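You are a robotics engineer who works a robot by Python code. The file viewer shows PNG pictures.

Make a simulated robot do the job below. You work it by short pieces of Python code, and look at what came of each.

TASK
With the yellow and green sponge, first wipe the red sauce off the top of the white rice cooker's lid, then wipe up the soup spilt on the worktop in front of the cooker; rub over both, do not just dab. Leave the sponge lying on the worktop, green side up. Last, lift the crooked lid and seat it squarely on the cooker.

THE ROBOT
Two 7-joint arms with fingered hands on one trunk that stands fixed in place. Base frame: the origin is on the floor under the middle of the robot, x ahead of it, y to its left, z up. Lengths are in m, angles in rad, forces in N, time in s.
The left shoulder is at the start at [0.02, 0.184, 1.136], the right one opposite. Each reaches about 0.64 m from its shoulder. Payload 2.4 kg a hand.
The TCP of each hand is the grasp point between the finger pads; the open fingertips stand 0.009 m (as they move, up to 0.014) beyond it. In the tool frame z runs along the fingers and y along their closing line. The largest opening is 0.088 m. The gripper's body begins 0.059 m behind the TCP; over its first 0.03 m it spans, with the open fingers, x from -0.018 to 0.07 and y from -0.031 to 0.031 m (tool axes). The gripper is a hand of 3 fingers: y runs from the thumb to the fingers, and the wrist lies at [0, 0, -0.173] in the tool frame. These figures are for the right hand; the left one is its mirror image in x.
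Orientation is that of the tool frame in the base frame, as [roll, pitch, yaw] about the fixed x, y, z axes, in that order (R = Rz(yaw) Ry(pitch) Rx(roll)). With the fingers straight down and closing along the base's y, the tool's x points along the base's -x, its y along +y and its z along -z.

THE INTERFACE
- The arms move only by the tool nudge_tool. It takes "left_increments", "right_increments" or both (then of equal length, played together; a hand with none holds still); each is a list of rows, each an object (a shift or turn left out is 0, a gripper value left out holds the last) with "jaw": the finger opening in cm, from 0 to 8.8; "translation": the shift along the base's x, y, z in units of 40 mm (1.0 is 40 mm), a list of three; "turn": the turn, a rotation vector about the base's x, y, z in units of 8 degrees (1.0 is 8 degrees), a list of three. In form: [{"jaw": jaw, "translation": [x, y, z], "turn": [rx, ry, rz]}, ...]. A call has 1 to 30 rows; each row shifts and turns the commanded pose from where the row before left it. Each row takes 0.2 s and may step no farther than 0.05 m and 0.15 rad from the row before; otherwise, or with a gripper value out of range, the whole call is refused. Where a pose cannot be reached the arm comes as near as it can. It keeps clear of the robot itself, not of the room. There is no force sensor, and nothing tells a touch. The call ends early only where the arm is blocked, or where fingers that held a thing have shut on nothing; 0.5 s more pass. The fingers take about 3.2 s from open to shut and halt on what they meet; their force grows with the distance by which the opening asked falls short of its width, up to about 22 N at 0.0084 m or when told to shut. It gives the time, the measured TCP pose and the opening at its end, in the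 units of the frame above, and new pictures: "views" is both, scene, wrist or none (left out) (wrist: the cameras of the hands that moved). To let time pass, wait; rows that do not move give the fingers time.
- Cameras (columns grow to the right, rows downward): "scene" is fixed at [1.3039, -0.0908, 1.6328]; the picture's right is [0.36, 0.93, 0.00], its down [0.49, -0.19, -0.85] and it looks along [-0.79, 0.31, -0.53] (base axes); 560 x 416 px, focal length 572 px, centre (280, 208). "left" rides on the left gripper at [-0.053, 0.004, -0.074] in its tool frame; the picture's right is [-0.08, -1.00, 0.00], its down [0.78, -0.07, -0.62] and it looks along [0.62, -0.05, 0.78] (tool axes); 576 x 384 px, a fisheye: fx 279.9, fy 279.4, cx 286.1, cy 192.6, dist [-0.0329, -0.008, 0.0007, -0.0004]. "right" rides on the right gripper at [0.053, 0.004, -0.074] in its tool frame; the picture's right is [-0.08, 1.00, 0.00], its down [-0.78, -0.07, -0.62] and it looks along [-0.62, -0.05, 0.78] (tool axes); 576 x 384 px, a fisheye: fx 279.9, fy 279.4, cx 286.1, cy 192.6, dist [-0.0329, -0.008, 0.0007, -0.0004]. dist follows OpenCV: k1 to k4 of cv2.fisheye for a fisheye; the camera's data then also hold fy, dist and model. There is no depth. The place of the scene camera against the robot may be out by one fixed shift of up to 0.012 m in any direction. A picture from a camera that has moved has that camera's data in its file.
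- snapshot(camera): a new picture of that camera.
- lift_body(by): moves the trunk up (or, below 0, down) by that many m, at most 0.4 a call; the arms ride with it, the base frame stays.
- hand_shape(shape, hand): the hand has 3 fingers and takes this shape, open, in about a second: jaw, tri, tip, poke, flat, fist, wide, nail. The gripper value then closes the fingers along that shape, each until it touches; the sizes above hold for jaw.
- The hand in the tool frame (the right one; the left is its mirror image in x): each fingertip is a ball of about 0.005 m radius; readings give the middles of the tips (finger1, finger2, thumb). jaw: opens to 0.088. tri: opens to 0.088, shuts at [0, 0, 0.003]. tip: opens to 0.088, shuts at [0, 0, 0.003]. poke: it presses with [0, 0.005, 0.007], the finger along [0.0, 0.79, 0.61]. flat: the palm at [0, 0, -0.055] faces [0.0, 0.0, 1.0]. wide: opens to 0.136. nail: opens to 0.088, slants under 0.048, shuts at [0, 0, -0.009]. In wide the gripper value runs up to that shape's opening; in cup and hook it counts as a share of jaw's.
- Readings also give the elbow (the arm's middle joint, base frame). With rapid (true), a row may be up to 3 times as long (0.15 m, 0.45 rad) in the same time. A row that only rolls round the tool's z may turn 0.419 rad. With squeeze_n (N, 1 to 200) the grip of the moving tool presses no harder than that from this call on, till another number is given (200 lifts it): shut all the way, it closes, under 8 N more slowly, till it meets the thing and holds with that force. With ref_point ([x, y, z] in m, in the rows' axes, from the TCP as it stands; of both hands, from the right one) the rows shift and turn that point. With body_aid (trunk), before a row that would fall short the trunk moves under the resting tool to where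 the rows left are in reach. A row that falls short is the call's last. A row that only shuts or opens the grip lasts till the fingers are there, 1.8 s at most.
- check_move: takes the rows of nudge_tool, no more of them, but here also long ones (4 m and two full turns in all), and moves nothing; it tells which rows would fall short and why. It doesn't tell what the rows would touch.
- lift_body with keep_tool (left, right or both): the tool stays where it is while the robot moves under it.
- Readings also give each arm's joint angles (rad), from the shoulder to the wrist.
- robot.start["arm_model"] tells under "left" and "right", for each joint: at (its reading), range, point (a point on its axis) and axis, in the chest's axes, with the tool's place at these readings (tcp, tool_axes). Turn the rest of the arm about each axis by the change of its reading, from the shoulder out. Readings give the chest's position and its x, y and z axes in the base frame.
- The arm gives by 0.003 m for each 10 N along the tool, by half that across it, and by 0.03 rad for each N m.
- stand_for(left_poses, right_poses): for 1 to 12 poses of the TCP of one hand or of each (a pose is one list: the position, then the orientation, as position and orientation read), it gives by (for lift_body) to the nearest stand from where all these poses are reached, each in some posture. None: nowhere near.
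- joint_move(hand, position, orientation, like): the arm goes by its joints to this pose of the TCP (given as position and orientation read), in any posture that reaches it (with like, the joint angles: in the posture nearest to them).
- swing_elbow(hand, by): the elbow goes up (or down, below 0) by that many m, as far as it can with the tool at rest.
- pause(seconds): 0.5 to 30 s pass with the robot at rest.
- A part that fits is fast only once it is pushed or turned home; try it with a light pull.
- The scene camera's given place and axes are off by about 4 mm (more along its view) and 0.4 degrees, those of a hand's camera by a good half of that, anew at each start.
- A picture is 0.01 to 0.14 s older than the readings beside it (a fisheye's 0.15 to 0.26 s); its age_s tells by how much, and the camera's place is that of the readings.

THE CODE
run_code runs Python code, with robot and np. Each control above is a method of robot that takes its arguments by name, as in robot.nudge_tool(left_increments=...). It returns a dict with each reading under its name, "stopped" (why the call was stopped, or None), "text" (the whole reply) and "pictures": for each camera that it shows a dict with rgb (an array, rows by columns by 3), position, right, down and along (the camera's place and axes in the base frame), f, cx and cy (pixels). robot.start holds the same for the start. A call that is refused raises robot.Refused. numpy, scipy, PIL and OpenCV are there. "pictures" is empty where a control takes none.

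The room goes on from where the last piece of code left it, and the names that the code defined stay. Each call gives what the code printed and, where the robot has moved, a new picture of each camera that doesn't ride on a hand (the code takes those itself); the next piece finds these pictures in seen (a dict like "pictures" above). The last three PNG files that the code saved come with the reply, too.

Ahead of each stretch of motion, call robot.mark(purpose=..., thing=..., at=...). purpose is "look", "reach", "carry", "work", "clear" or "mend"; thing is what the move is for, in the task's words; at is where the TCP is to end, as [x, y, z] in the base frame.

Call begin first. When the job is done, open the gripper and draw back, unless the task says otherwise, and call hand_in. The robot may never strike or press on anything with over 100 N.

Request:
begin()

```text
The code runs in /workdir/runs/start0.
time_s: 0.0
left_position: [0.2253, 0.2908, 1.1815]
left_orientation: [-3.141, 0.0, -3.141]
left_opening: 0.0878
left_shape: jaw
left_fingertips: [[-0.008, 0.0494, 0.0027], [0.0076, 0.0485, 0.0027], [-0.0006, -0.0501, 0.0031]]
left_joint angles: [2.96, -0.34, -0.85, 1.854, 0.363, -1.435, 0.675]
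left_elbow: [0.0787, 0.1213, 1.3614]
right_position: [0.2742, 0.0255, 1.1693]
right_orientation: [3.14, 0.002, -3.141]
right_opening: 0.0881
right_shape: jaw
right_fingertips: [[0.0083, 0.0485, 0.0042], [-0.008, 0.0489, 0.0043], [-0.0003, -0.0503, 0.003]]
right_joint angles: [2.693, -0.056, 0.946, 1.374, -0.332, -1.456, -0.627]
right_elbow: [0.1371, -0.1478, 1.3435]
trunk travel left (down, up): [-0.349, 0.481]
chest position: [0.0006, 0.0008, 1.1359]
chest axes: [[1.0, 0.0, -0.0002], [0.0, 1.0, -0.0001], [0.0002, 0.0001, 1.0]]
at 0 s; pictures: scene
```

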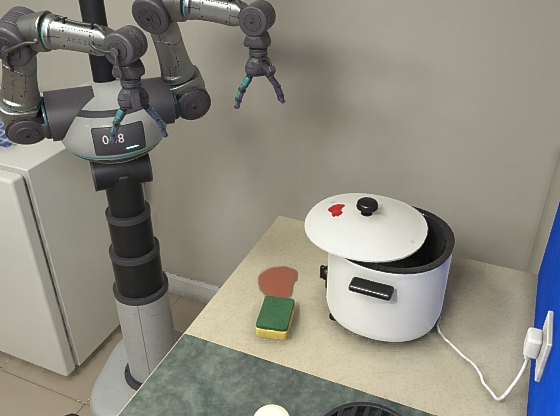

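```python
import cv2, json
from PIL import Image
print(robot.start.keys())
print(robot.start['arm_model'])
P={}
for c in ['scene','left','right']:
    r=robot.snapshot(camera=c)
    p=r['pictures'][c]; P[c]=p
    print(c,{k:v for k,v in p.items() if k!='rgb'})
    Image.fromarray(p['rgb']).resize((p['rgb'].shape[1]*2,p['rgb'].shape[0]*2),Image.LANCZOS).save(c+'.png')
print(r['text'])
```

```text
dict_keys(['stopped', 'text', 'time_s', 'left_position', 'left_orientation', 'left_opening', 'left_shape', 'left_fingertips', 'left_joint angles', 'left_elbow', 'right_position', 'right_orientation', 'right_opening', 'right_shape', 'right_fingertips', 'right_joint angles', 'right_elbow', 'trunk travel left (down, up)', 'chest position', 'chest axes', 'pictures', 'arm_model'])
{'left': {'at': [2.96008, -0.34051, -0.85067, 1.85337, 0.36373, -1.43466, 0.67492], 'range': [[-1.15192, 2.96706], [-0.40143, 2.56563], [-2.56563, 2.56563], [0.03491, 2.51327], [-2.86234, 2.86234], [-2.00713, 2.00713], [-3.00197, 3.00197]], 'point': [[0.0198, 0.1231, 0.0002], [0.0198, 0.1843, 0.0002], [0.032, 0.1603, 0.0668], [0.0786, 0.1229, 0.2254], [0.1317, 0.1743, 0.24], [0.2247, 0.2905, 0.2197], [0.2247, 0.2905, 0.1647]], 'axis': [[0.0, -1.0, -0.0001], [-0.9836, 0.0, 0.1804], [-0.17, 0.3341, -0.9271], [-0.6996, 0.6216, 0.3523], [-0.6191, -0.7736, 0.1355], [0.7808, -0.6248, 0.0003], [-0.0004, 0.0, 1.0]], 'slides': [False, False, False, False, False, False, False], 'tcp': [0.2247, 0.2905, 0.0466], 'tool_axes': [[-1.0, 0.0, -0.0004], [0.0, 1.0, 0.0], [0.0004, 0.0, -1.0]]}, 'right': {'at': [2.69217, -0.05568, 0.94614, 1.37427, -0.33196, -1.45613, -0.62657], 'range': [[-1.15192, 2.96706], [-0.40143, 2.56563], [-2.56563, 2.56563], [0.03491, 2.51327], [-2.86234, 2.86234], [-2.00713, 2.00713], [-3.00197, 3.00197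]], 'point': [[0.0198, -0.1232, 0.0002], [0.0198, -0.1844, 0.0002], [0.0509, -0.1804, 0.0648], [0.1368, -0.1499, 0.2076], [0.1865, -0.0957, 0.2243], [0.2739, 0.0252, 0.2072], [0.2739, 0.0252, 0.1522]], 'axis': [[0.0, -1.0, -0.0001], [0.9008, 0.0, -0.4342], [0.4335, 0.0556, 0.8994], [-0.7448, 0.5839, 0.3229], [0.5821, 0.8052, -0.1133], [0.8105, -0.5858, 0.001], [0.0014, 0.0003, -1.0]], 'slides': [False, False, False, False, False, False, False], 'tcp': [0.2741, 0.0252, 0.0342], 'tool_axes': [[-1.0, -0.0007, -0.0014], [-0.0007, 1.0, 0.0003], [0.0014, 0.0003, -1.0]]}}
scene {'position': array([ 1.3039, -0.0908,  1.6328]), 'right': array([0.3626, 0.9319, 0.    ]), 'down': array([ 0.4928, -0.1918, -0.8487]), 'along': array([-0.791 ,  0.3078, -0.5288]), 'f': 571.5, 'cx': 280.0, 'cy': 208.0, 'age_s': 0.044}
left {'position': array([0.2787, 0.2955, 1.2577]), 'right': array([ 8.340e-02, -9.965e-01, -1.000e-04]), 'down': array([-0.7813, -0.0654,  0.6208]), 'along': array([-0.6186, -0.0517, -0.784 ]), 'f': 279.9, 'cx': 286.1, 'cy': 192.6, 'fy': 279.4, 'dist': array([-0.0329, -0.008 ,  0.0007, -0.0004]), 'model': 'fisheye', 'age_s': 0.24}
right {'position': array([0.2234, 0.0294, 1.2443]), 'right': array([ 8.330e-02,  9.966e-01, -6.000e-04]), 'down': array([ 0.78  , -0.0648,  0.6224]), 'along': array([ 0.6202, -0.0523, -0.7826]), 'f': 279.9, 'cx': 286.1, 'cy': 192.6, 'fy': 279.4, 'dist': array([-0.0329, -0.008 ,  0.0007, -0.0004]), 'model': 'fisheye', 'age_s': 0.207}
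taken
at 0 s; pictures: scene.png, left.png, right.png
```

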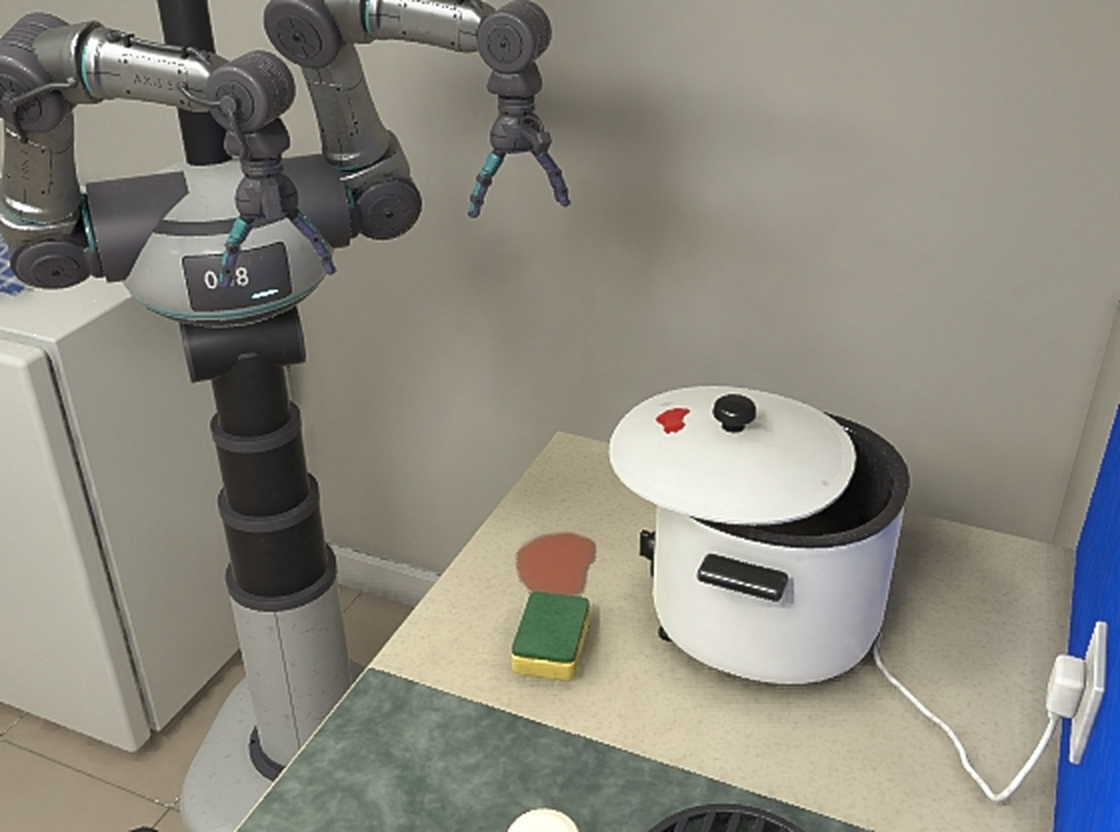

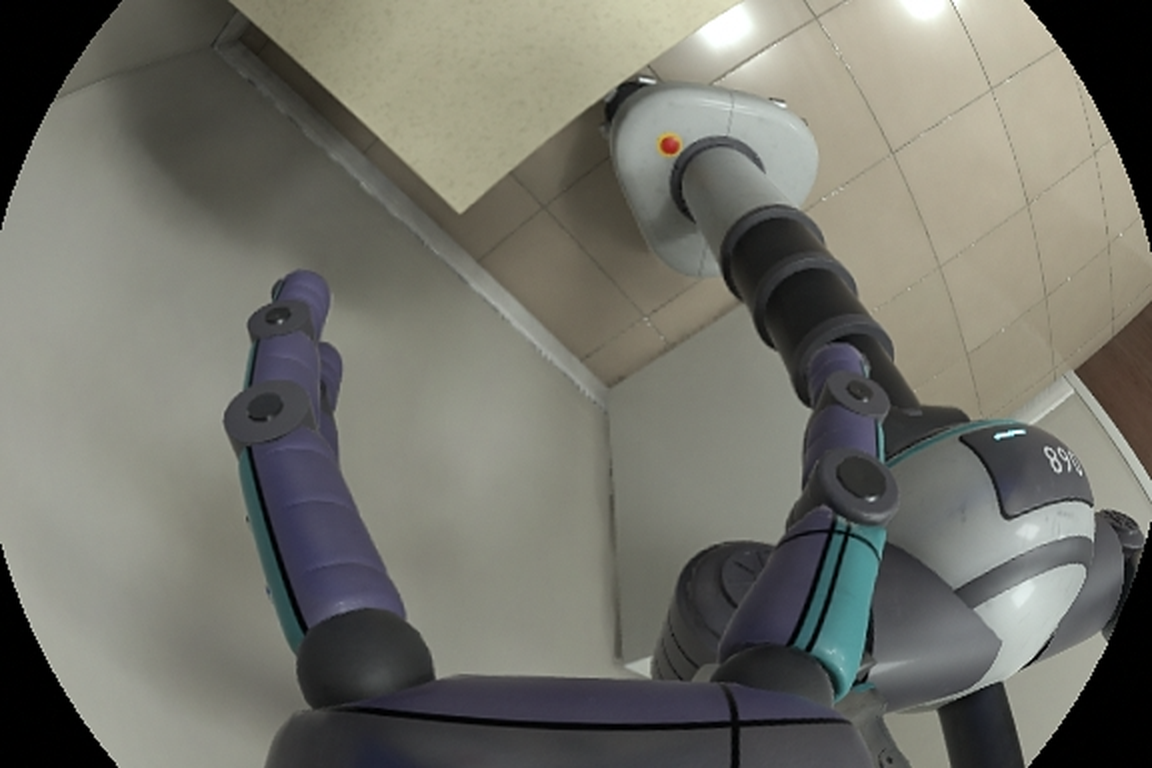

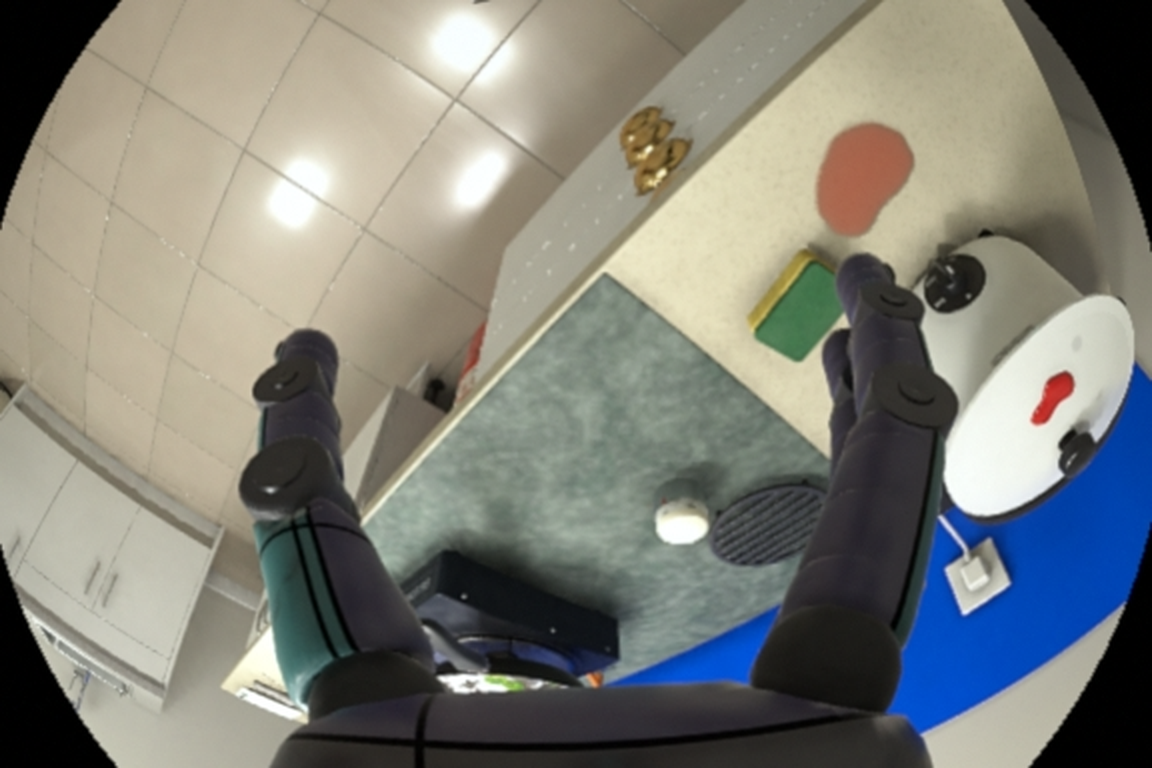

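```python
from scipy.spatial.transform import Rotation as Rot
from scipy.optimize import least_squares
def ray(p,u,v):
    if p.get('model')=='fisheye':
        K=np.array([[p['f'],0,p['cx']],[0,p['fy'],p['cy']],[0,0,1]])
        xd=(u-p['cx'])/p['f']; yd=(v-p['cy'])/p['fy']; td=np.hypot(xd,yd); t=td; k=p['dist']
        for _ in range(30):
            t=td/(1+k[0]*t**2+k[1]*t**4+k[2]*t**6+k[3]*t**8)
        d=np.array([np.sin(t)*xd/max(td,1e-9),np.sin(t)*yd/max(td,1e-9),np.cos(t)])
    else:
        d=np.array([(u-p['cx'])/p['f'],(v-p['cy'])/p['f'],1.])
    d=d[0]*np.array(p['right'])+d[1]*np.array(p['down'])+d[2]*np.array(p['along'])
    return np.array(p['position']),d/np.linalg.norm(d)
def proj(p,X):
    X=np.atleast_2d(X)-np.array(p['position'])
    x=X@np.array(p['right']);y=X@np.array(p['down']);z=X@np.array(p['along'])
    if p.get('model')=='fisheye':
        r=np.hypot(x,y);t=np.arctan2(r,z);k=p['dist']
        td=t*(1+k[0]*t**2+k[1]*t**4+k[2]*t**6+k[3]*t**8)
        return np.c_[p['cx']+p['f']*td*x/r,p['cy']+p['fy']*td*y/r]
    return np.c_[p['cx']+p['f']*x/z,p['cy']+p['f']*y/z]
def onz(p,u,v,z):
    o,d=ray(p,u,v); return o+d*(z-o[2])/d[2]
def tri(obs):
    A=np.zeros((3,3));b=np.zeros(3);R=[]
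    for p,u,v in obs:
        o,d=ray(p,u,v);M=np.eye(3)-np.outer(d,d);A+=M;b+=M@o;R.append((o,M))
    X=np.linalg.solve(A,b)
    return X.round(4),[round(float(np.linalg.norm(M@(X-o))),4) for o,M in R]
def crop(p,x0,y0,x1,y1,name,s=6,pts=None,grid=10,gain=None):
    im=p['rgb'][y0:y1,x0:x1]
    if gain: im=(255*(im/255.)**gain).astype(np.uint8)
    im=cv2.resize(im,None,fx=s,fy=s,interpolation=cv2.INTER_CUBIC)
    im=np.ascontiguousarray(im)
    if grid:
        for x in range((x0+grid-1)//grid*grid,x1,grid):
            X=int((x-x0+.5)*s);cv2.line(im,(X,0),(X,8),(255,255,0),1);cv2.putText(im,str(x),(X-12,20),0,.38,(255,255,0),1)
        for y in range((y0+grid-1)//grid*grid,y1,grid):
            Y=int((y-y0+.5)*s);cv2.line(im,(0,Y),(8,Y),(255,255,0),1);cv2.putText(im,str(y),(10,Y+4),0,.38,(255,255,0),1)
    if pts is not None:
        for q,col in pts:
            for u,v in proj(p,q):
                cv2.circle(im,(int((u-x0+.5)*s),int((v-y0+.5)*s)),1,col,-1)
    Image.fromarray(im).save(name)
crop(P['scene'],295,180,465,350,'a.png',6)
crop(P['scene'],235,250,325,350,'b.png',10)
crop(P['right'],360,45,576,275,'c.png',5)
```

```text
at 0 s; pictures: a.png, b.png, c.png
```

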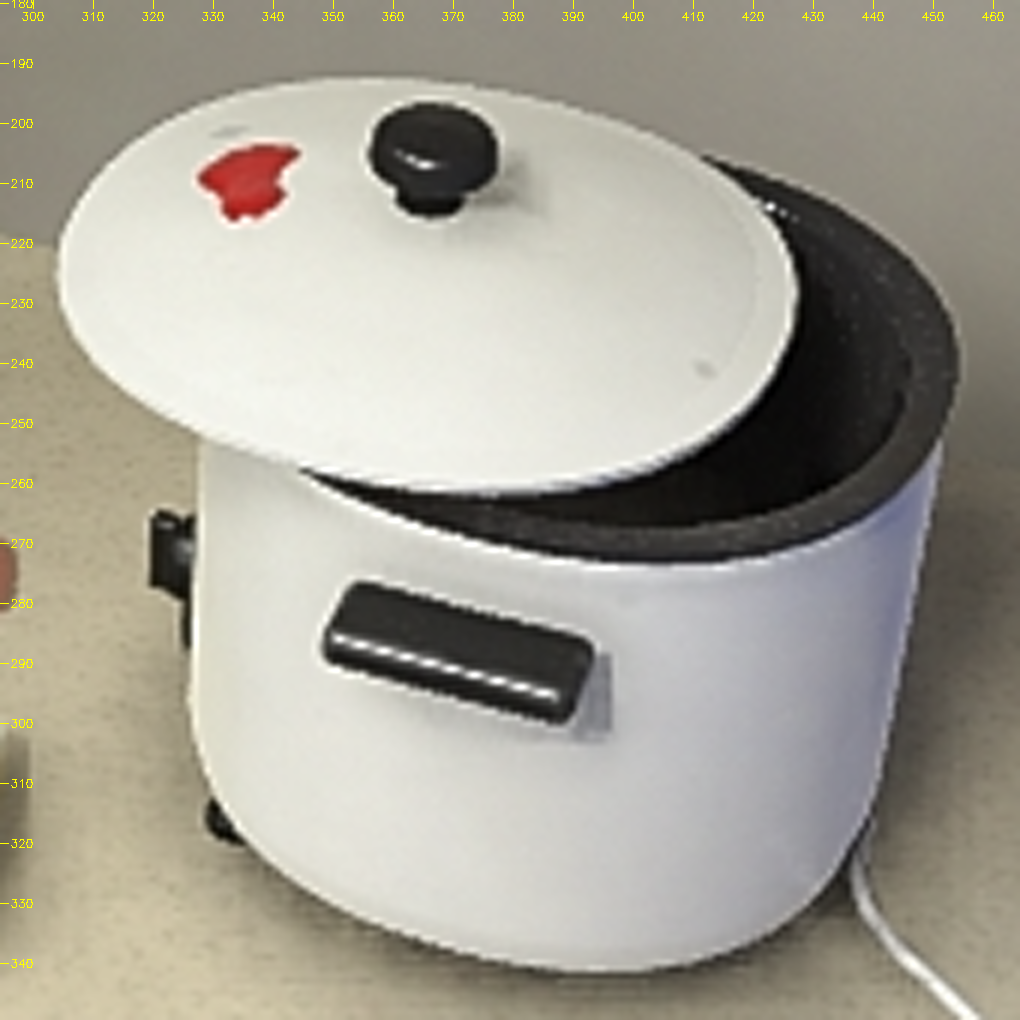

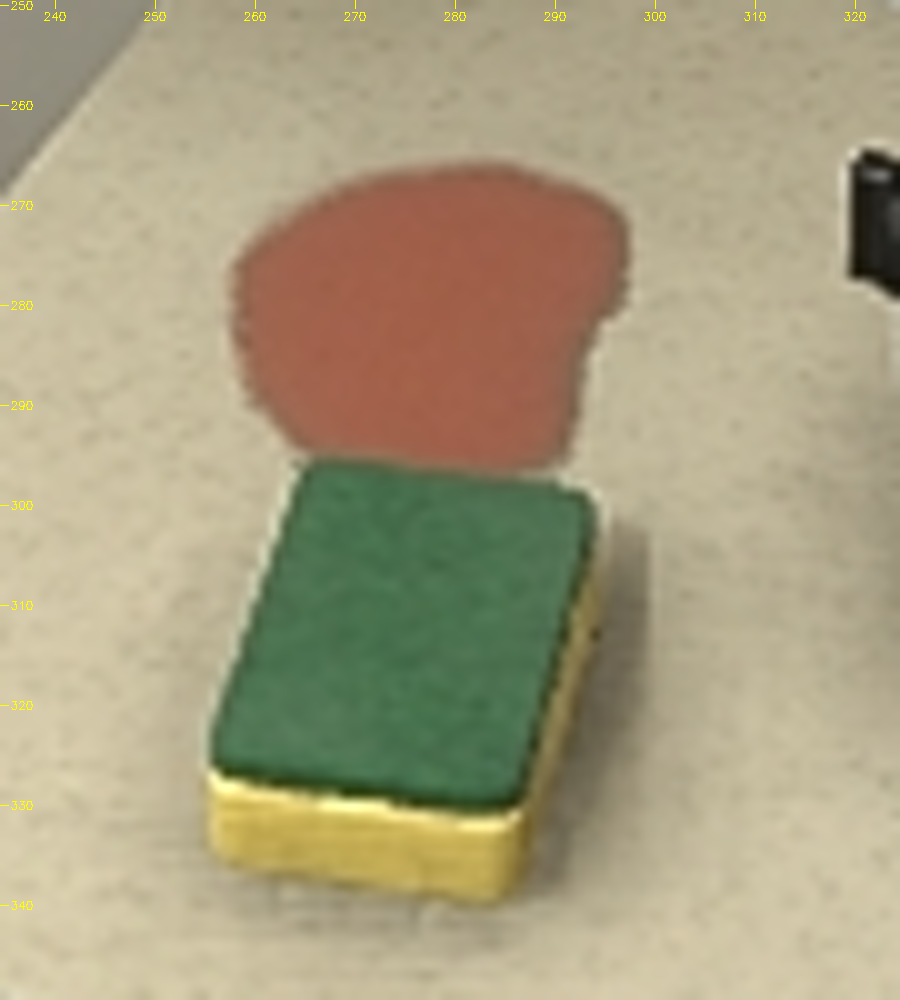

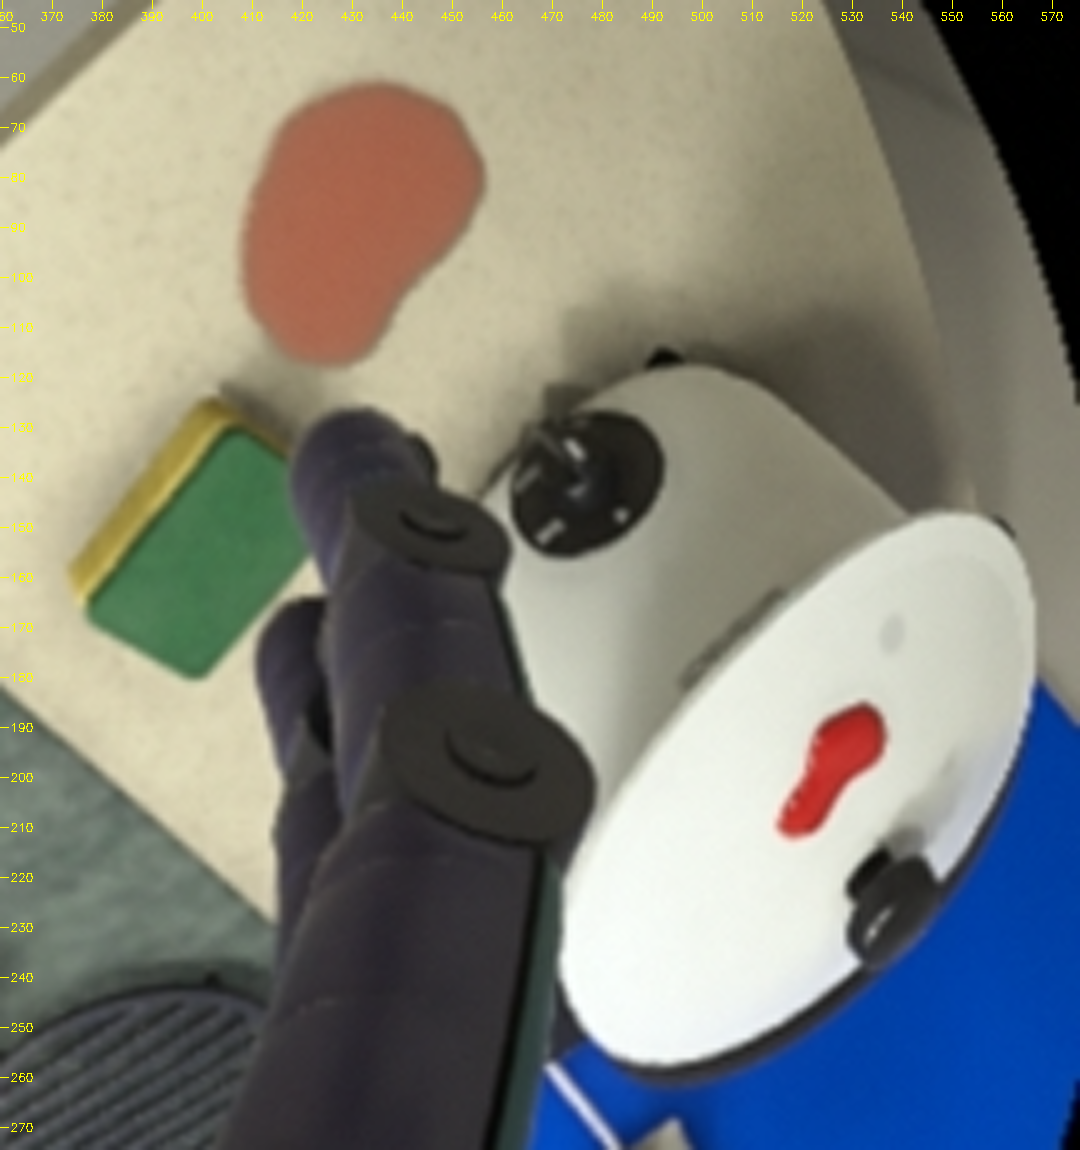

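```python
S=P['scene'];Rr=P['right'];L=P['left']
print('knob',tri([(S,367,204.5),(Rr,538,226.5)]))
print('sauce',tri([(S,336,209),(Rr,526.5,198)]))
print('grey',tri([(S,332.5,201),(Rr,538,171.5)]))
print('soup',tri([(S,277,280.5),(Rr,431,88)]))
print('sp corner near-front top',tri([(S,255.3,326),(Rr,376.5,168)]))
print('sp corner near-back top',tri([(S,286.5,330),(Rr,399,181.5)]))
print('sp corner far-front top',tri([(S,265,295),(Rr,407,131.5)]))
print('mat corner',tri([(S,184.5,333.5),(Rr,302.5,135.5)]))
print('counter corner',tri([(S,279,215.5),(L,230,106.3)]))
print('shaker',tri([(S,271.5,414),(Rr,341,260)]))
# fingertips
def toolR(r,h): return Rot.from_euler('xyz',r[h+'_orientation']).as_matrix()
def tips(r,h): return np.array(r[h+'_position'])+np.array(r[h+'_fingertips'])@toolR(r,h).T
r0=robot.start
print(proj(S,tips(r0,'left')),proj(S,tips(r0,'right')))
crop(S,90,60,300,160,'a.png',5,pts=[(tips(r0,'left'),(255,0,0)),(tips(r0,'right'),(255,0,0))])
crop(Rr,100,100,500,260,'b.png',3,pts=[(tips(r0,'right'),(255,0,0))],grid=20)
```

```text
knob (array([0.4812, 0.4106, 1.0484]), [0.0015, 0.0015])
sauce (array([0.4379, 0.3665, 1.0237]), [0.0007, 0.0007])
grey (array([0.3961, 0.3792, 1.0158]), [0.0008, 0.0008])
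soup (array([0.3571, 0.271 , 0.8081]), [0.0007, 0.0007])
sp corner near-front top (array([0.5043, 0.1691, 0.8347]), [0.0014, 0.0014])
sp corner near-back top (array([0.5382, 0.2208, 0.8354]), [0.0, 0.0])
sp corner far-front top (array([0.4285, 0.2171, 0.8394]), [0.0013, 0.0013])
mat corner (array([0.4454, 0.0377, 0.8068]), [0.0015, 0.0015])
counter corner (array([0.1033, 0.3758, 0.8068]), [0.0021, 0.0021])
shaker (array([0.7325, 0.1141, 0.8615]), [0.0027, 0.0027])
[[286.29859039 102.59679214]
 [283.21920806 100.14250994]
 [240.80807679 107.95905851]] [[166.21581705 133.30741706]
 [168.15673987 136.58585758]
 [115.2328435  142.48985531]]
at 0 s; pictures: a.png, b.png
```

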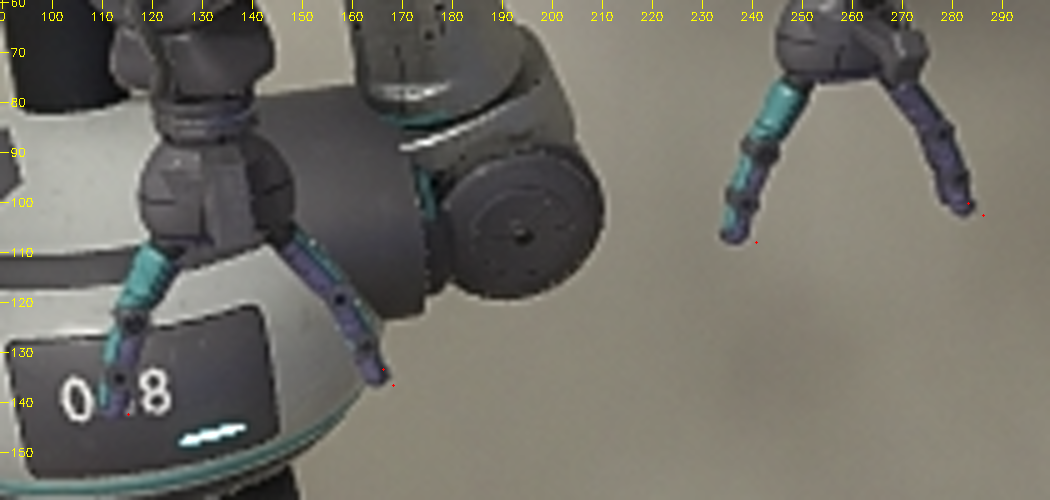

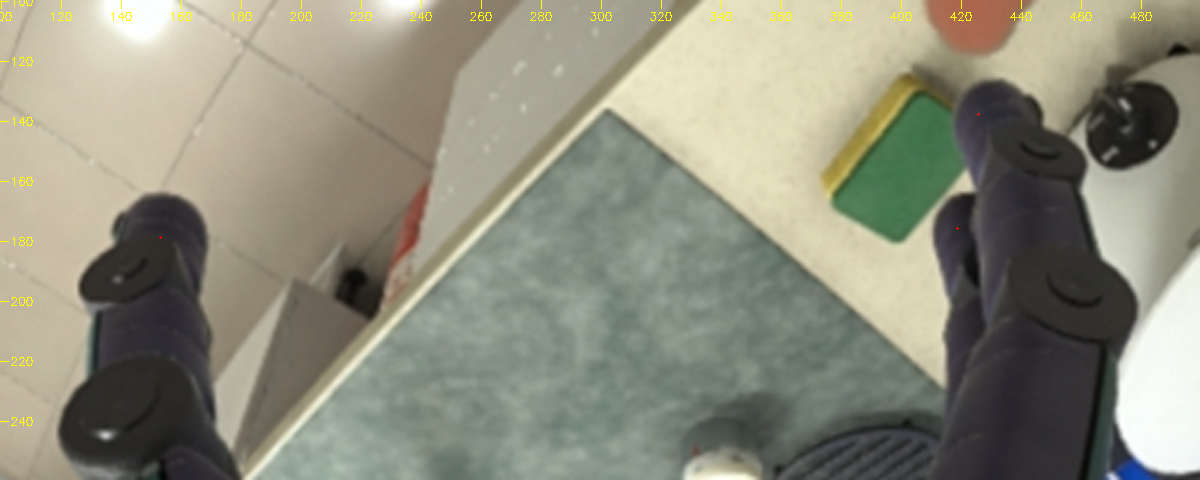

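```python
def avg(c,n=6):
    ims=[robot.snapshot(camera=c)['pictures'][c] for _ in range(n)]
    p=dict(ims[-1]);p['rgb']=np.mean([i['rgb'].astype(float) for i in ims],0).round().astype(np.uint8);return p
S0=avg('scene',4);R0=avg('right',4)
crop(S0,225,80,295,115,'a.png',14,grid=5)
crop(S0,100,110,175,150,'b.png',14,grid=5)
```

```text
at 0 s; pictures: a.png, b.png
```

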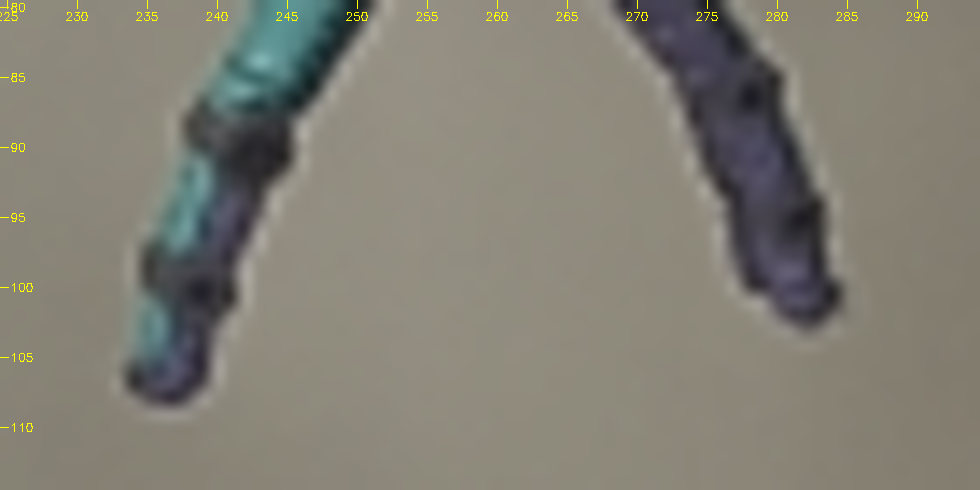

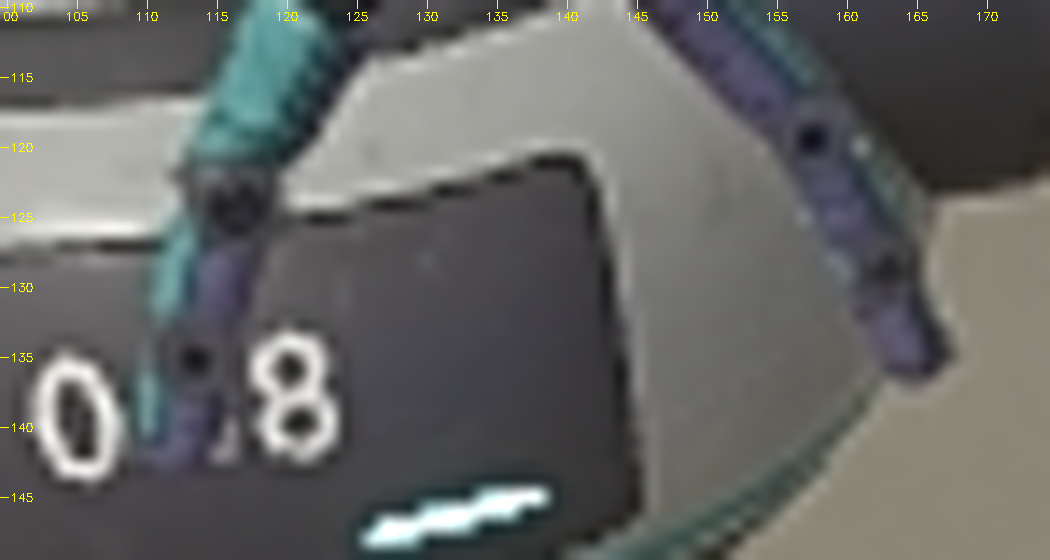

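```python
from scipy.ndimage import map_coordinates
def adj(p,x):
    q=dict(p);M=Rot.from_rotvec(x[3:6]).as_matrix()
    q['position']=np.array(p['position'])+x[:3]
    for k in['right','down','along']: q[k]=M@np.array(p[k])
    return q
def circ(c,n,r,N=360):
    n=np.array(n,float);n/=np.linalg.norm(n);a=np.cross([0,1,0],n);a/=np.linalg.norm(a);b=np.cross(n,a)
    t=np.linspace(0,2*np.pi,N,endpoint=False)
    return np.array(c)+r*(np.outer(np.cos(t),a)+np.outer(np.sin(t),b))
def cdist(p,C,uv):
    q=proj(p,C);q2=np.roll(q,-1,0);e=q2-q;out=[]
    for w in uv:
        t=np.clip(((w-q)*e).sum(1)/(e*e).sum(1),0,1);d=w-(q+e*t[:,None]);i=np.argmin((d*d).sum(1))
        out.append(np.sign(e[i,0]*d[i,1]-e[i,1]*d[i,0])*np.linalg.norm(d[i]))
    return np.array(out)
def fromcrop(pts,x0,y0,s): return np.array(pts,float)/s-.5+[x0,y0]
lidS=fromcrop([(57,265),(70,325),(120,383),(200,428),(300,466),(400,488),(500,493),(600,484),(700,447),(770,378),(798,295),(783,230),(66,220),(100,170)],295,180,6)
lidR=fromcrop([(560,950),(575,860),(620,780),(700,685),(790,595),(870,535),(950,511),(1010,540),(1035,620),(1028,730),(575,1020),(620,1058),(680,1066),(760,1043)],360,45,5)
rimS=fromcrop([(703,156),(800,190),(880,238),(940,298),(961,360),(945,430),(900,495),(820,540),(700,563),(600,561),(500,545),(400,516),(320,482)],295,180,6)
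rimR=fromcrop([(620,1073),(680,1087),(760,1062),(850,1000),(930,920),(980,850)],360,45,5)
tl=tips(r0,'left');tr=tips(r0,'right')
known=[(tl[2],(236.6,105.9)),(tl[0],(282.1,100.4)),(tl[1],(279.2,97.9)),(tr[2],(112,140.6)),(tr[1],(164.7,134.3))]
pairs=[((367,204.5),(538,226.5)),((336,209),(526.5,198)),((332.5,201),(538,171.5)),((255.3,326),(376.5,168)),((286.5,330),(399,181.5)),((265,295),(407,131.5)),((184.5,333.5),(302.5,135.5))]
def res(x):
    s=adj(S,x[:6]);rr=adj(Rr,x[6:12]);o=[]
    o+=list(x[:3]/.007)+list(x[3:6]/.005)+list(x[6:9]/.002)+list(x[9:12]/.004)
    for X,uv in known:o+=list((proj(s,X)[0]-uv)/.5)
    for a,b in pairs:
        o1,d1=ray(s,*a);o2,d2=ray(rr,*b);n=np.cross(d1,d2);n/=np.linalg.norm(n);o.append((o1-o2)@n/.0015)
    C=circ(x[12:15],[x[15],x[16],1],x[17])
    o+=list(cdist(s,C,lidS)/.6)+list(cdist(rr,C,lidR)/.6)
    C=circ(x[18:21],[0,0,1],x[21])
    o+=list(cdist(s,C,rimS)/.6)+list(cdist(rr,C,rimR)/.8)
    return np.array(o)
x0=np.r_[np.zeros(12),.48,.41,1.0,0,0,.12,.5,.45,.99,.125]
f=least_squares(res,x0,x_scale=.01)
x=f.x;print(x.round(4),f.cost);print(f.fun.round(1))
cov=np.linalg.inv(f.jac.T@f.jac);print(np.sqrt(np.diag(cov)).round(4))
xs=x[:6].copy();Sa=adj(S0,xs);Ra=adj(R0,x[6:12])
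for a,b in pairs:print(tri([(Sa,*a),(Ra,*b)]))
print('counter corner',tri([(Sa,279,215.5),(L,230,106.3)]))
lidC=circ(x[12:15],[x[15],x[16],1],x[17],120);rimC=circ(x[18:21],[0,0,1],x[21],120)
crop(Sa,295,180,465,350,'a.png',6,pts=[(lidC,(255,0,0)),(rimC,(0,255,0))],gain=.6)
crop(Ra,440,120,576,275,'c.png',7,pts=[(lidC,(255,0,0)),(rimC,(0,255,0))])
fit0=x.copy()
```

```text
[ 6.300e-03 -3.000e-04  2.700e-03 -8.000e-04 -4.000e-03 -5.500e-03
 -1.000e-04  8.000e-04  5.000e-04 -4.000e-04  2.000e-03  1.700e-03
  4.867e-01  4.191e-01  9.990e-01 -6.900e-03 -2.270e-02  1.231e-01
  5.218e-01  4.566e-01  9.877e-01  1.250e-01] 30.635971232639378
[ 0.9 -0.   0.4 -0.2 -0.8 -1.1 -0.   0.4  0.2 -0.1  0.5  0.4  0.7 -0.2
  0.3  0.  -0.1  0.1 -0.3 -0.4 -0.2  0.3 -0.6  0.1  0.   0.6 -0.9  0.7
 -0.4 -0.1  0.5 -0.1 -1.8 -1.3 -0.1  0.7  2.   1.6 -1.5 -1.3  0.8 -0.
  0.2 -0.4  2.7  1.6 -1.5 -1.6  0.2  1.2  0.1 -1.7  0.7 -1.6 -0.5  1.2
  1.6 -0.5  0.2  0.4  1.1 -0.2 -2.   0.4  1.4  0.8 -0.1 -0.8 -0.6  0.6
 -0.6  0.7  0.5 -0.4 -0.4 -0. ]
[0.0038 0.004  0.0038 0.0026 0.0033 0.0033 0.0019 0.0014 0.0014 0.003
 0.0036 0.0037 0.0022 0.0018 0.0019 0.0052 0.0059 0.0006 0.0028 0.0022
 0.0022 0.0011]
(array([0.4856, 0.419 , 1.0434]), [0.0005, 0.0005])
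(array([0.4418, 0.3747, 1.018 ]), [0.0001, 0.0001])
(array([0.3992, 0.3881, 1.0097]), [0.0, 0.0])
(array([0.5085, 0.1738, 0.827 ]), [0.0005, 0.0005])
(array([0.5429, 0.2262, 0.8277]), [0.0006, 0.0006])
(array([0.4317, 0.223 , 0.8308]), [0.0005, 0.0005])
(array([0.4485, 0.0407, 0.7991]), [0.0003, 0.0003])
counter corner (array([0.1001, 0.3824, 0.7946]), [0.0025, 0.0025])
at 0 s; pictures: a.png, c.png
```

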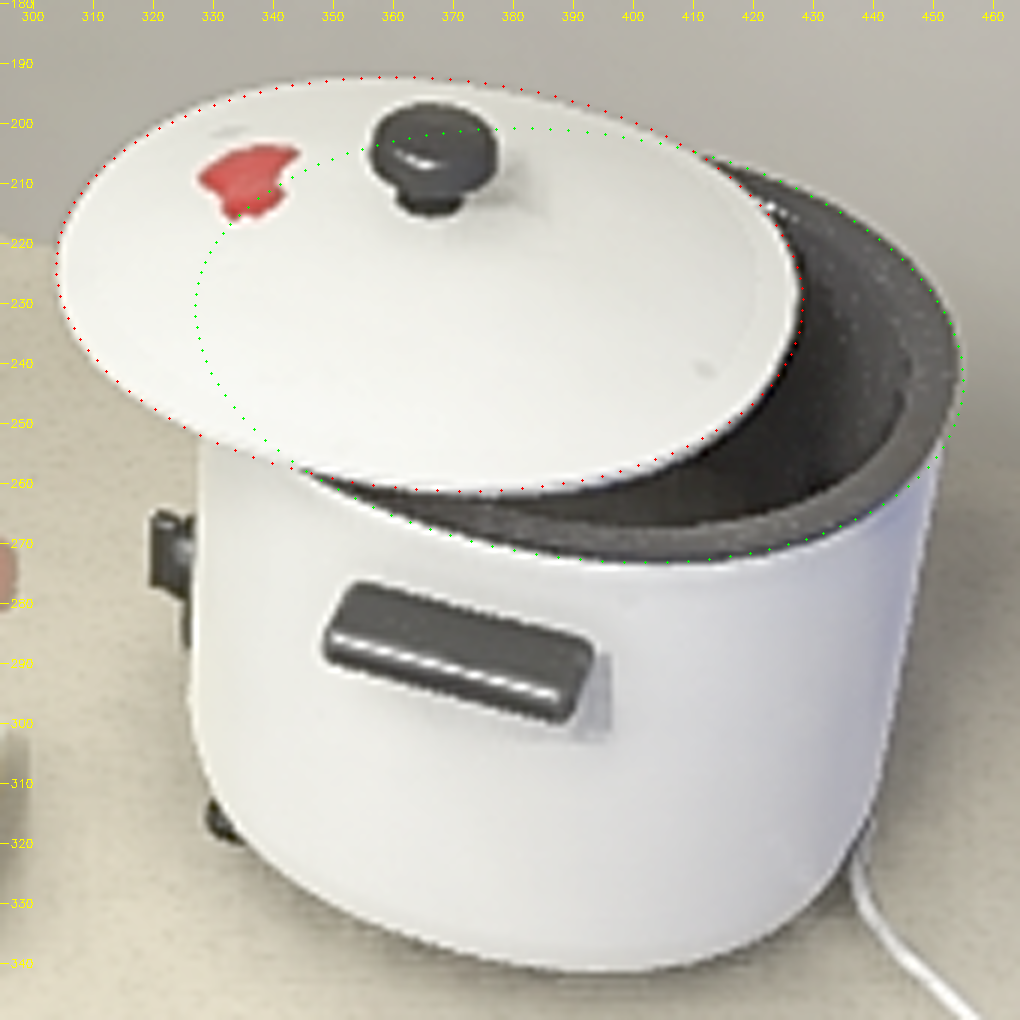

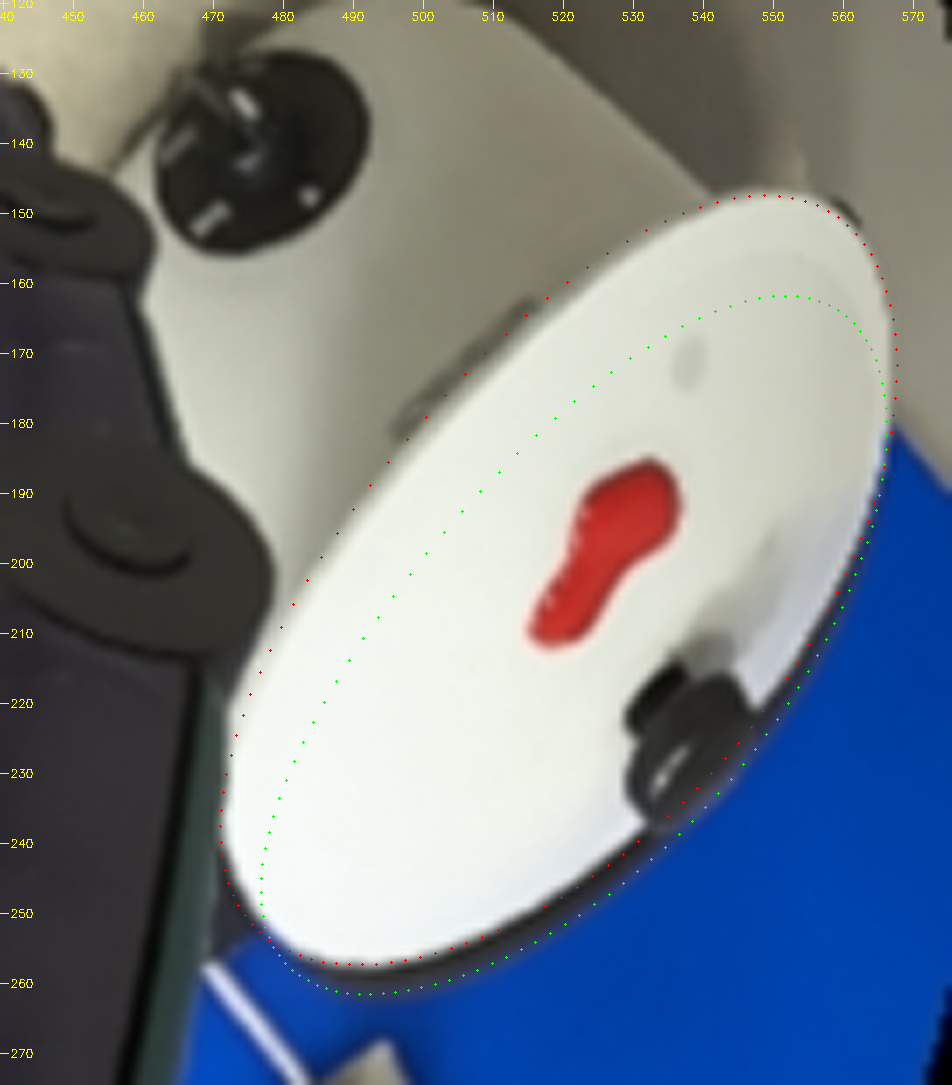

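```python
crop(Sa,90,0,300,120,'a.png',5)
ZT=0.799
print('wall',[onz(L,u,v,0).round(3) for u,v in[(305,193),(240,131),(125,25)]])
def redmask(p):
    im=p['rgb'].astype(int);return (im[...,0]-im[...,1]>38)&(im[...,0]>90)&(im[...,1]-im[...,2]<40)
m=redmask(Ra).astype(np.uint8)
cs,_=cv2.findContours(m,cv2.RETR_EXTERNAL,cv2.CHAIN_APPROX_NONE)
U=np.array([1,1,0])/2**.5;V=np.array([-1,1,0])/2**.5
for c in cs:
    c=c[:,0];
    if len(c)<40: continue
    mu=c.mean(0)
    if abs(mu[0]-431)<10:
        soup=np.array([onz(Ra,u,v,ZT) for u,v in c]);print('soup',soup.mean(0),(soup@U).min(),(soup@U).max(),(soup@V).min(),(soup@V).max())
    if abs(mu[0]-526)<10:
        sauce=np.array([onz(Ra,u,v,1.018) for u,v in c]);print('sauce',sauce.mean(0),(sauce@U).min(),(sauce@U).max(),(sauce@V).min(),(sauce@V).max())
print('lid',fit0[12:15]@U,fit0[12:15]@V,'cooker',fit0[18:21]@U,fit0[18:21]@V)
print('dial',tri([(Sa,320,271),(Ra,470,135)]))
Rdown=np.diag([-1.,1,-1])
def Rz(d): return Rot.from_euler('z',d,degrees=True).as_matrix()
def Ry(d): return Rot.from_euler('y',d,degrees=True).as_matrix()
def Rx(d): return Rot.from_euler('x',d,degrees=True).as_matrix()
def ori(az,tilt,lean=0): return Rz(az)@Rx(lean)@Ry(-tilt)@Rdown
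def pose(p,R): return list(map(float,p))+list(map(float,Rot.from_matrix(R).as_euler('xyz')))
Rg=ori(-33,12,5);print(Rg.round(3))
ps=[pose([.487,.225,.82],Rg),pose([.428,.36,1.035],ori(45,24,5)),pose([.36,.277,.82],ori(45,12,5)),pose([.486,.419,1.043],ori(28,52)),pose([.522,.457,1.06],ori(28,52))]
print(robot.stand_for(left_poses=ps)['text'])
for q in ps: print(robot.stand_for(left_poses=[q])['text'])
```

```text
wall [array([-0.708,  0.104,  0.   ]), array([-0.341,  0.475,  0.   ]), array([0.244, 1.067, 0.   ])]
sauce [0.44348482 0.3740988  1.018     ] 0.5514035351776336 0.6027235638632767 -0.0747287153635921 -0.02435326649464733
soup [0.35874878 0.2766368  0.799     ] 0.4043450103788628 0.49349913891993386 -0.11161870575820443 -0.0015201643088307664
lid 0.6404605188417242 -0.047818203933910806 cooker 0.6918369855581795 -0.046077046688844873
dial (array([0.4264, 0.3519, 0.8525]), [0.0015, 0.0015])
[[-0.81   0.543  0.221]
 [ 0.548  0.835 -0.042]
 [-0.207  0.087 -0.974]]
by: None
by: -0.1
by: 0.0
by: 0.0
by: 0.0
by: 0.0
at 0 s; pictures: scene, a.png
```

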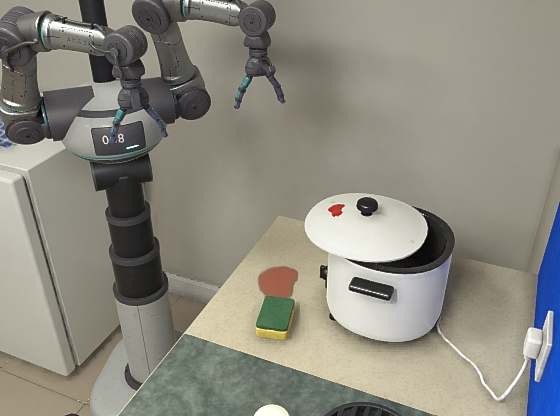

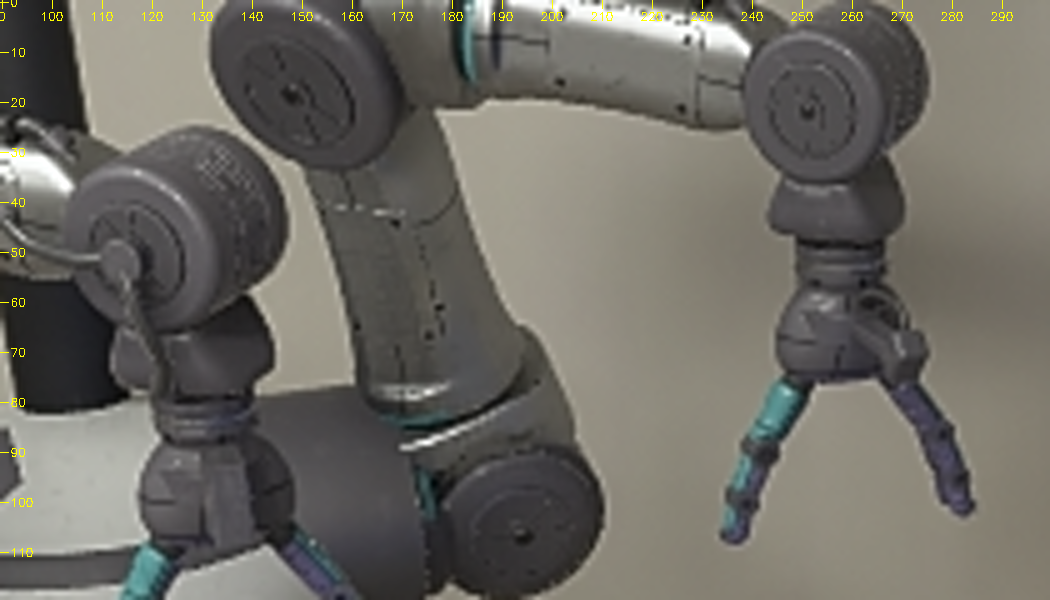

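```python
AM=robot.start['arm_model']['left']
def fk(q,chest):
    T=np.eye(4);pts=[];axs=[]
    for i in range(7):
        p=np.array(AM['point'][i]);a=np.array(AM['axis'][i]);a/=np.linalg.norm(a)
        pts.append(T[:3,:3]@p+T[:3,3]+chest);axs.append(T[:3,:3]@a)
        M=Rot.from_rotvec(a*(q[i]-AM['at'][i])).as_matrix();G=np.eye(4);G[:3,:3]=M;G[:3,3]=p-M@p;T=T@G
    return T[:3,:3]@AM['tcp']+T[:3,3]+chest,T[:3,:3]@np.array(AM['tool_axes']).T,np.array(pts),np.array(axs)
q=np.array(AM['at'])
for e in[0.035,.2,.3,.4,.5,.6,.7,.8,1.0]:
    q[3]=e;_,_,pts,_=fk(q,np.zeros(3));print(e,np.linalg.norm(pts[5]-pts[1]).round(4))
def ik(p,R,chest,q0):
    lo,hi=np.array(AM['range']).T
    def r(q):
        a,b,_,_=fk(q,chest);return np.r_[(a-p)*1000,Rot.from_matrix(b@R.T).as_rotvec()*300,(q-q0)*.3]
    f=least_squares(r,np.clip(q0,lo+1e-3,hi-1e-3),bounds=(lo,hi));return f.x,np.linalg.norm(f.fun[:6])
for h in[1.036,1.056,1.076]:
    sh=np.array([.0204,.1851,h])
    print(h,[round(float(np.linalg.norm(np.array(p[:3])-.173*Rot.from_euler('xyz',p[3:]).as_matrix()[:,2]-sh)),3) for p in ps])
```

```text
0.035 0.461
0.2 0.4631
0.3 0.4628
0.4 0.4614
0.5 0.4588
0.6 0.4551
0.7 0.4502
0.8 0.4443
1.0 0.429
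1.036 [0.434, 0.416, 0.333, 0.401, 0.453]
1.056 [0.436, 0.409, 0.336, 0.396, 0.448]
1.076 [0.44, 0.402, 0.341, 0.392, 0.444]
at 0 s; pictures: none, as the robot has not moved
```

```python
from scipy.spatial.transform import Slerp
from scipy.interpolate import CubicSpline, PchipInterpolator
last=robot.start
def cur(): return np.array(last['left_position']),toolR(last,'left')
def plan(wps,start=None,step=.03,astep=.11,n=None,ease=True):
    p0,R0_=start if start is not None else cur()
    Ps=np.array([p0]+[w[0] for w in wps],float);Rs=Rot.from_matrix([R0_]+[w[1] for w in wps])
    seg=np.maximum(np.linalg.norm(np.diff(Ps,axis=0),axis=1)/step,(Rs[1:]*Rs[:-1].inv()).magnitude()/astep)+1e-6
    s=np.r_[0,np.cumsum(seg)]
    if n is None:n=max(2,int(np.ceil(s[-1]))+(2 if ease else 0))
    w=np.ones(n)
    if ease and n>=4: w[0]=w[-1]=.35;w[1]=w[-2]=.75
    t=np.clip(np.cumsum(w)/w.sum()*s[-1],0,s[-1])
    return list(zip(PchipInterpolator(s,Ps)(t),Slerp(s,Rs)(t).as_matrix()))
def rows(path,start=None,jaw=None):
    p,R=start if start is not None else cur();out=[]
    for i,(a,B) in enumerate(path):
        d={'translation':[float(v) for v in (a-p)/.04],'turn':[float(v) for v in Rot.from_matrix(B@R.T).as_rotvec()/np.radians(8)]}
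        if jaw is not None:
            j=jaw[i] if hasattr(jaw,'__len__') else jaw
            if j is not None:d['jaw']=float(j)
        out.append(d);p,R=a,B
    return out
def show(r):
    for k in['stopped','time_s','left_position','left_orientation','left_opening','left_fingertips','left_joint angles','left_elbow','chest position']:print(k,r.get(k))
def run(path,jaw=None,views='both',start=None,**kw):
    global last,cmd
    r=robot.nudge_tool(left_increments=rows(path,start,jaw),views=views,**kw);last=r;cmd=path[-1];show(r)
    p,R=cur();print('err mm',((p-cmd[0])*1000).round(1),'deg',np.degrees(Rot.from_matrix(R@cmd[1].T).as_rotvec()).round(2));return r
Rg=ori(-33,12,4);G=np.array([.487,.225,.82]);pre=G-.075*Rg[:,2]
robot.mark(purpose='reach',thing='sponge',at=[float(v) for v in G])
last=robot.lift_body(by=-.07);show(last)
path=plan([([.375,.225,1.01],ori(-19,7,3)),(pre,Rg)],step=.033)
c=robot.check_move(left_increments=rows(path+[(G,Rg)]));print(c['text'])
```

```text
stopped None
time_s 1.4
left_position [0.2251, 0.2908, 1.113]
left_orientation [-3.141, 0.0, -3.141]
left_opening 0.0878
left_fingertips [[-0.008, 0.0494, 0.0027], [0.0076, 0.0485, 0.0027], [-0.0006, -0.0501, 0.0031]]
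left_joint angles [2.964, -0.34, -0.848, 1.852, 0.361, -1.436, 0.677]
left_elbow [0.0782, 0.1214, 1.2933]
chest position [0.0005, 0.0006, 1.0651]
every row is in reach
left fingertips at the last pose, as now bent (base frame): [[0.521, 0.261, 0.822], [0.508, 0.27, 0.818], [0.46, 0.183, 0.813]]
at 1 s; pictures: scene
```

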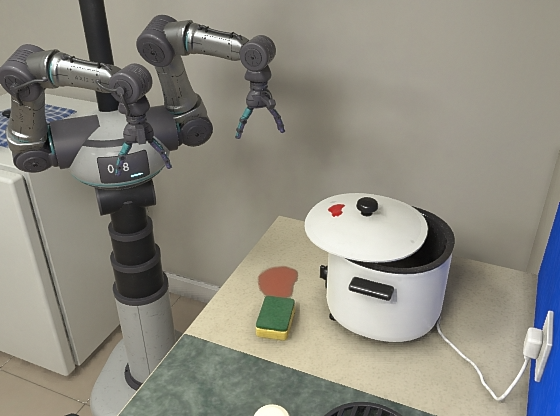

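```python
S1=avg('scene',2);R1=avg('right',2);L1=avg('left',1);r1=last
r=run(path,views='none')
S2=avg('scene',2);L2=avg('left',2);R2=avg('right',1);r2=last
crop(L2,0,0,576,384,'a.png',2,grid=50)
crop(R2,0,0,576,384,'b.png',2,grid=50)
```

```text
stopped None
time_s 4.5
left_position [0.4708, 0.23, 0.8923]
left_orientation [3.07, 0.209, 2.548]
left_opening 0.0878
left_fingertips [[-0.008, 0.0494, 0.0027], [0.0076, 0.0485, 0.0027], [-0.0006, -0.0501, 0.0031]]
left_joint angles [2.08, -0.005, -0.272, 1.124, 0.447, -0.81, 0.595]
left_elbow [0.2425, 0.1895, 1.1616]
chest position [0.0006, 0.0006, 1.0654]
err mm [-0.3  0.8 -0.9] deg [ 0.01 -0.01 -0.16]
at 5 s; pictures: scene, a.png, b.png
```

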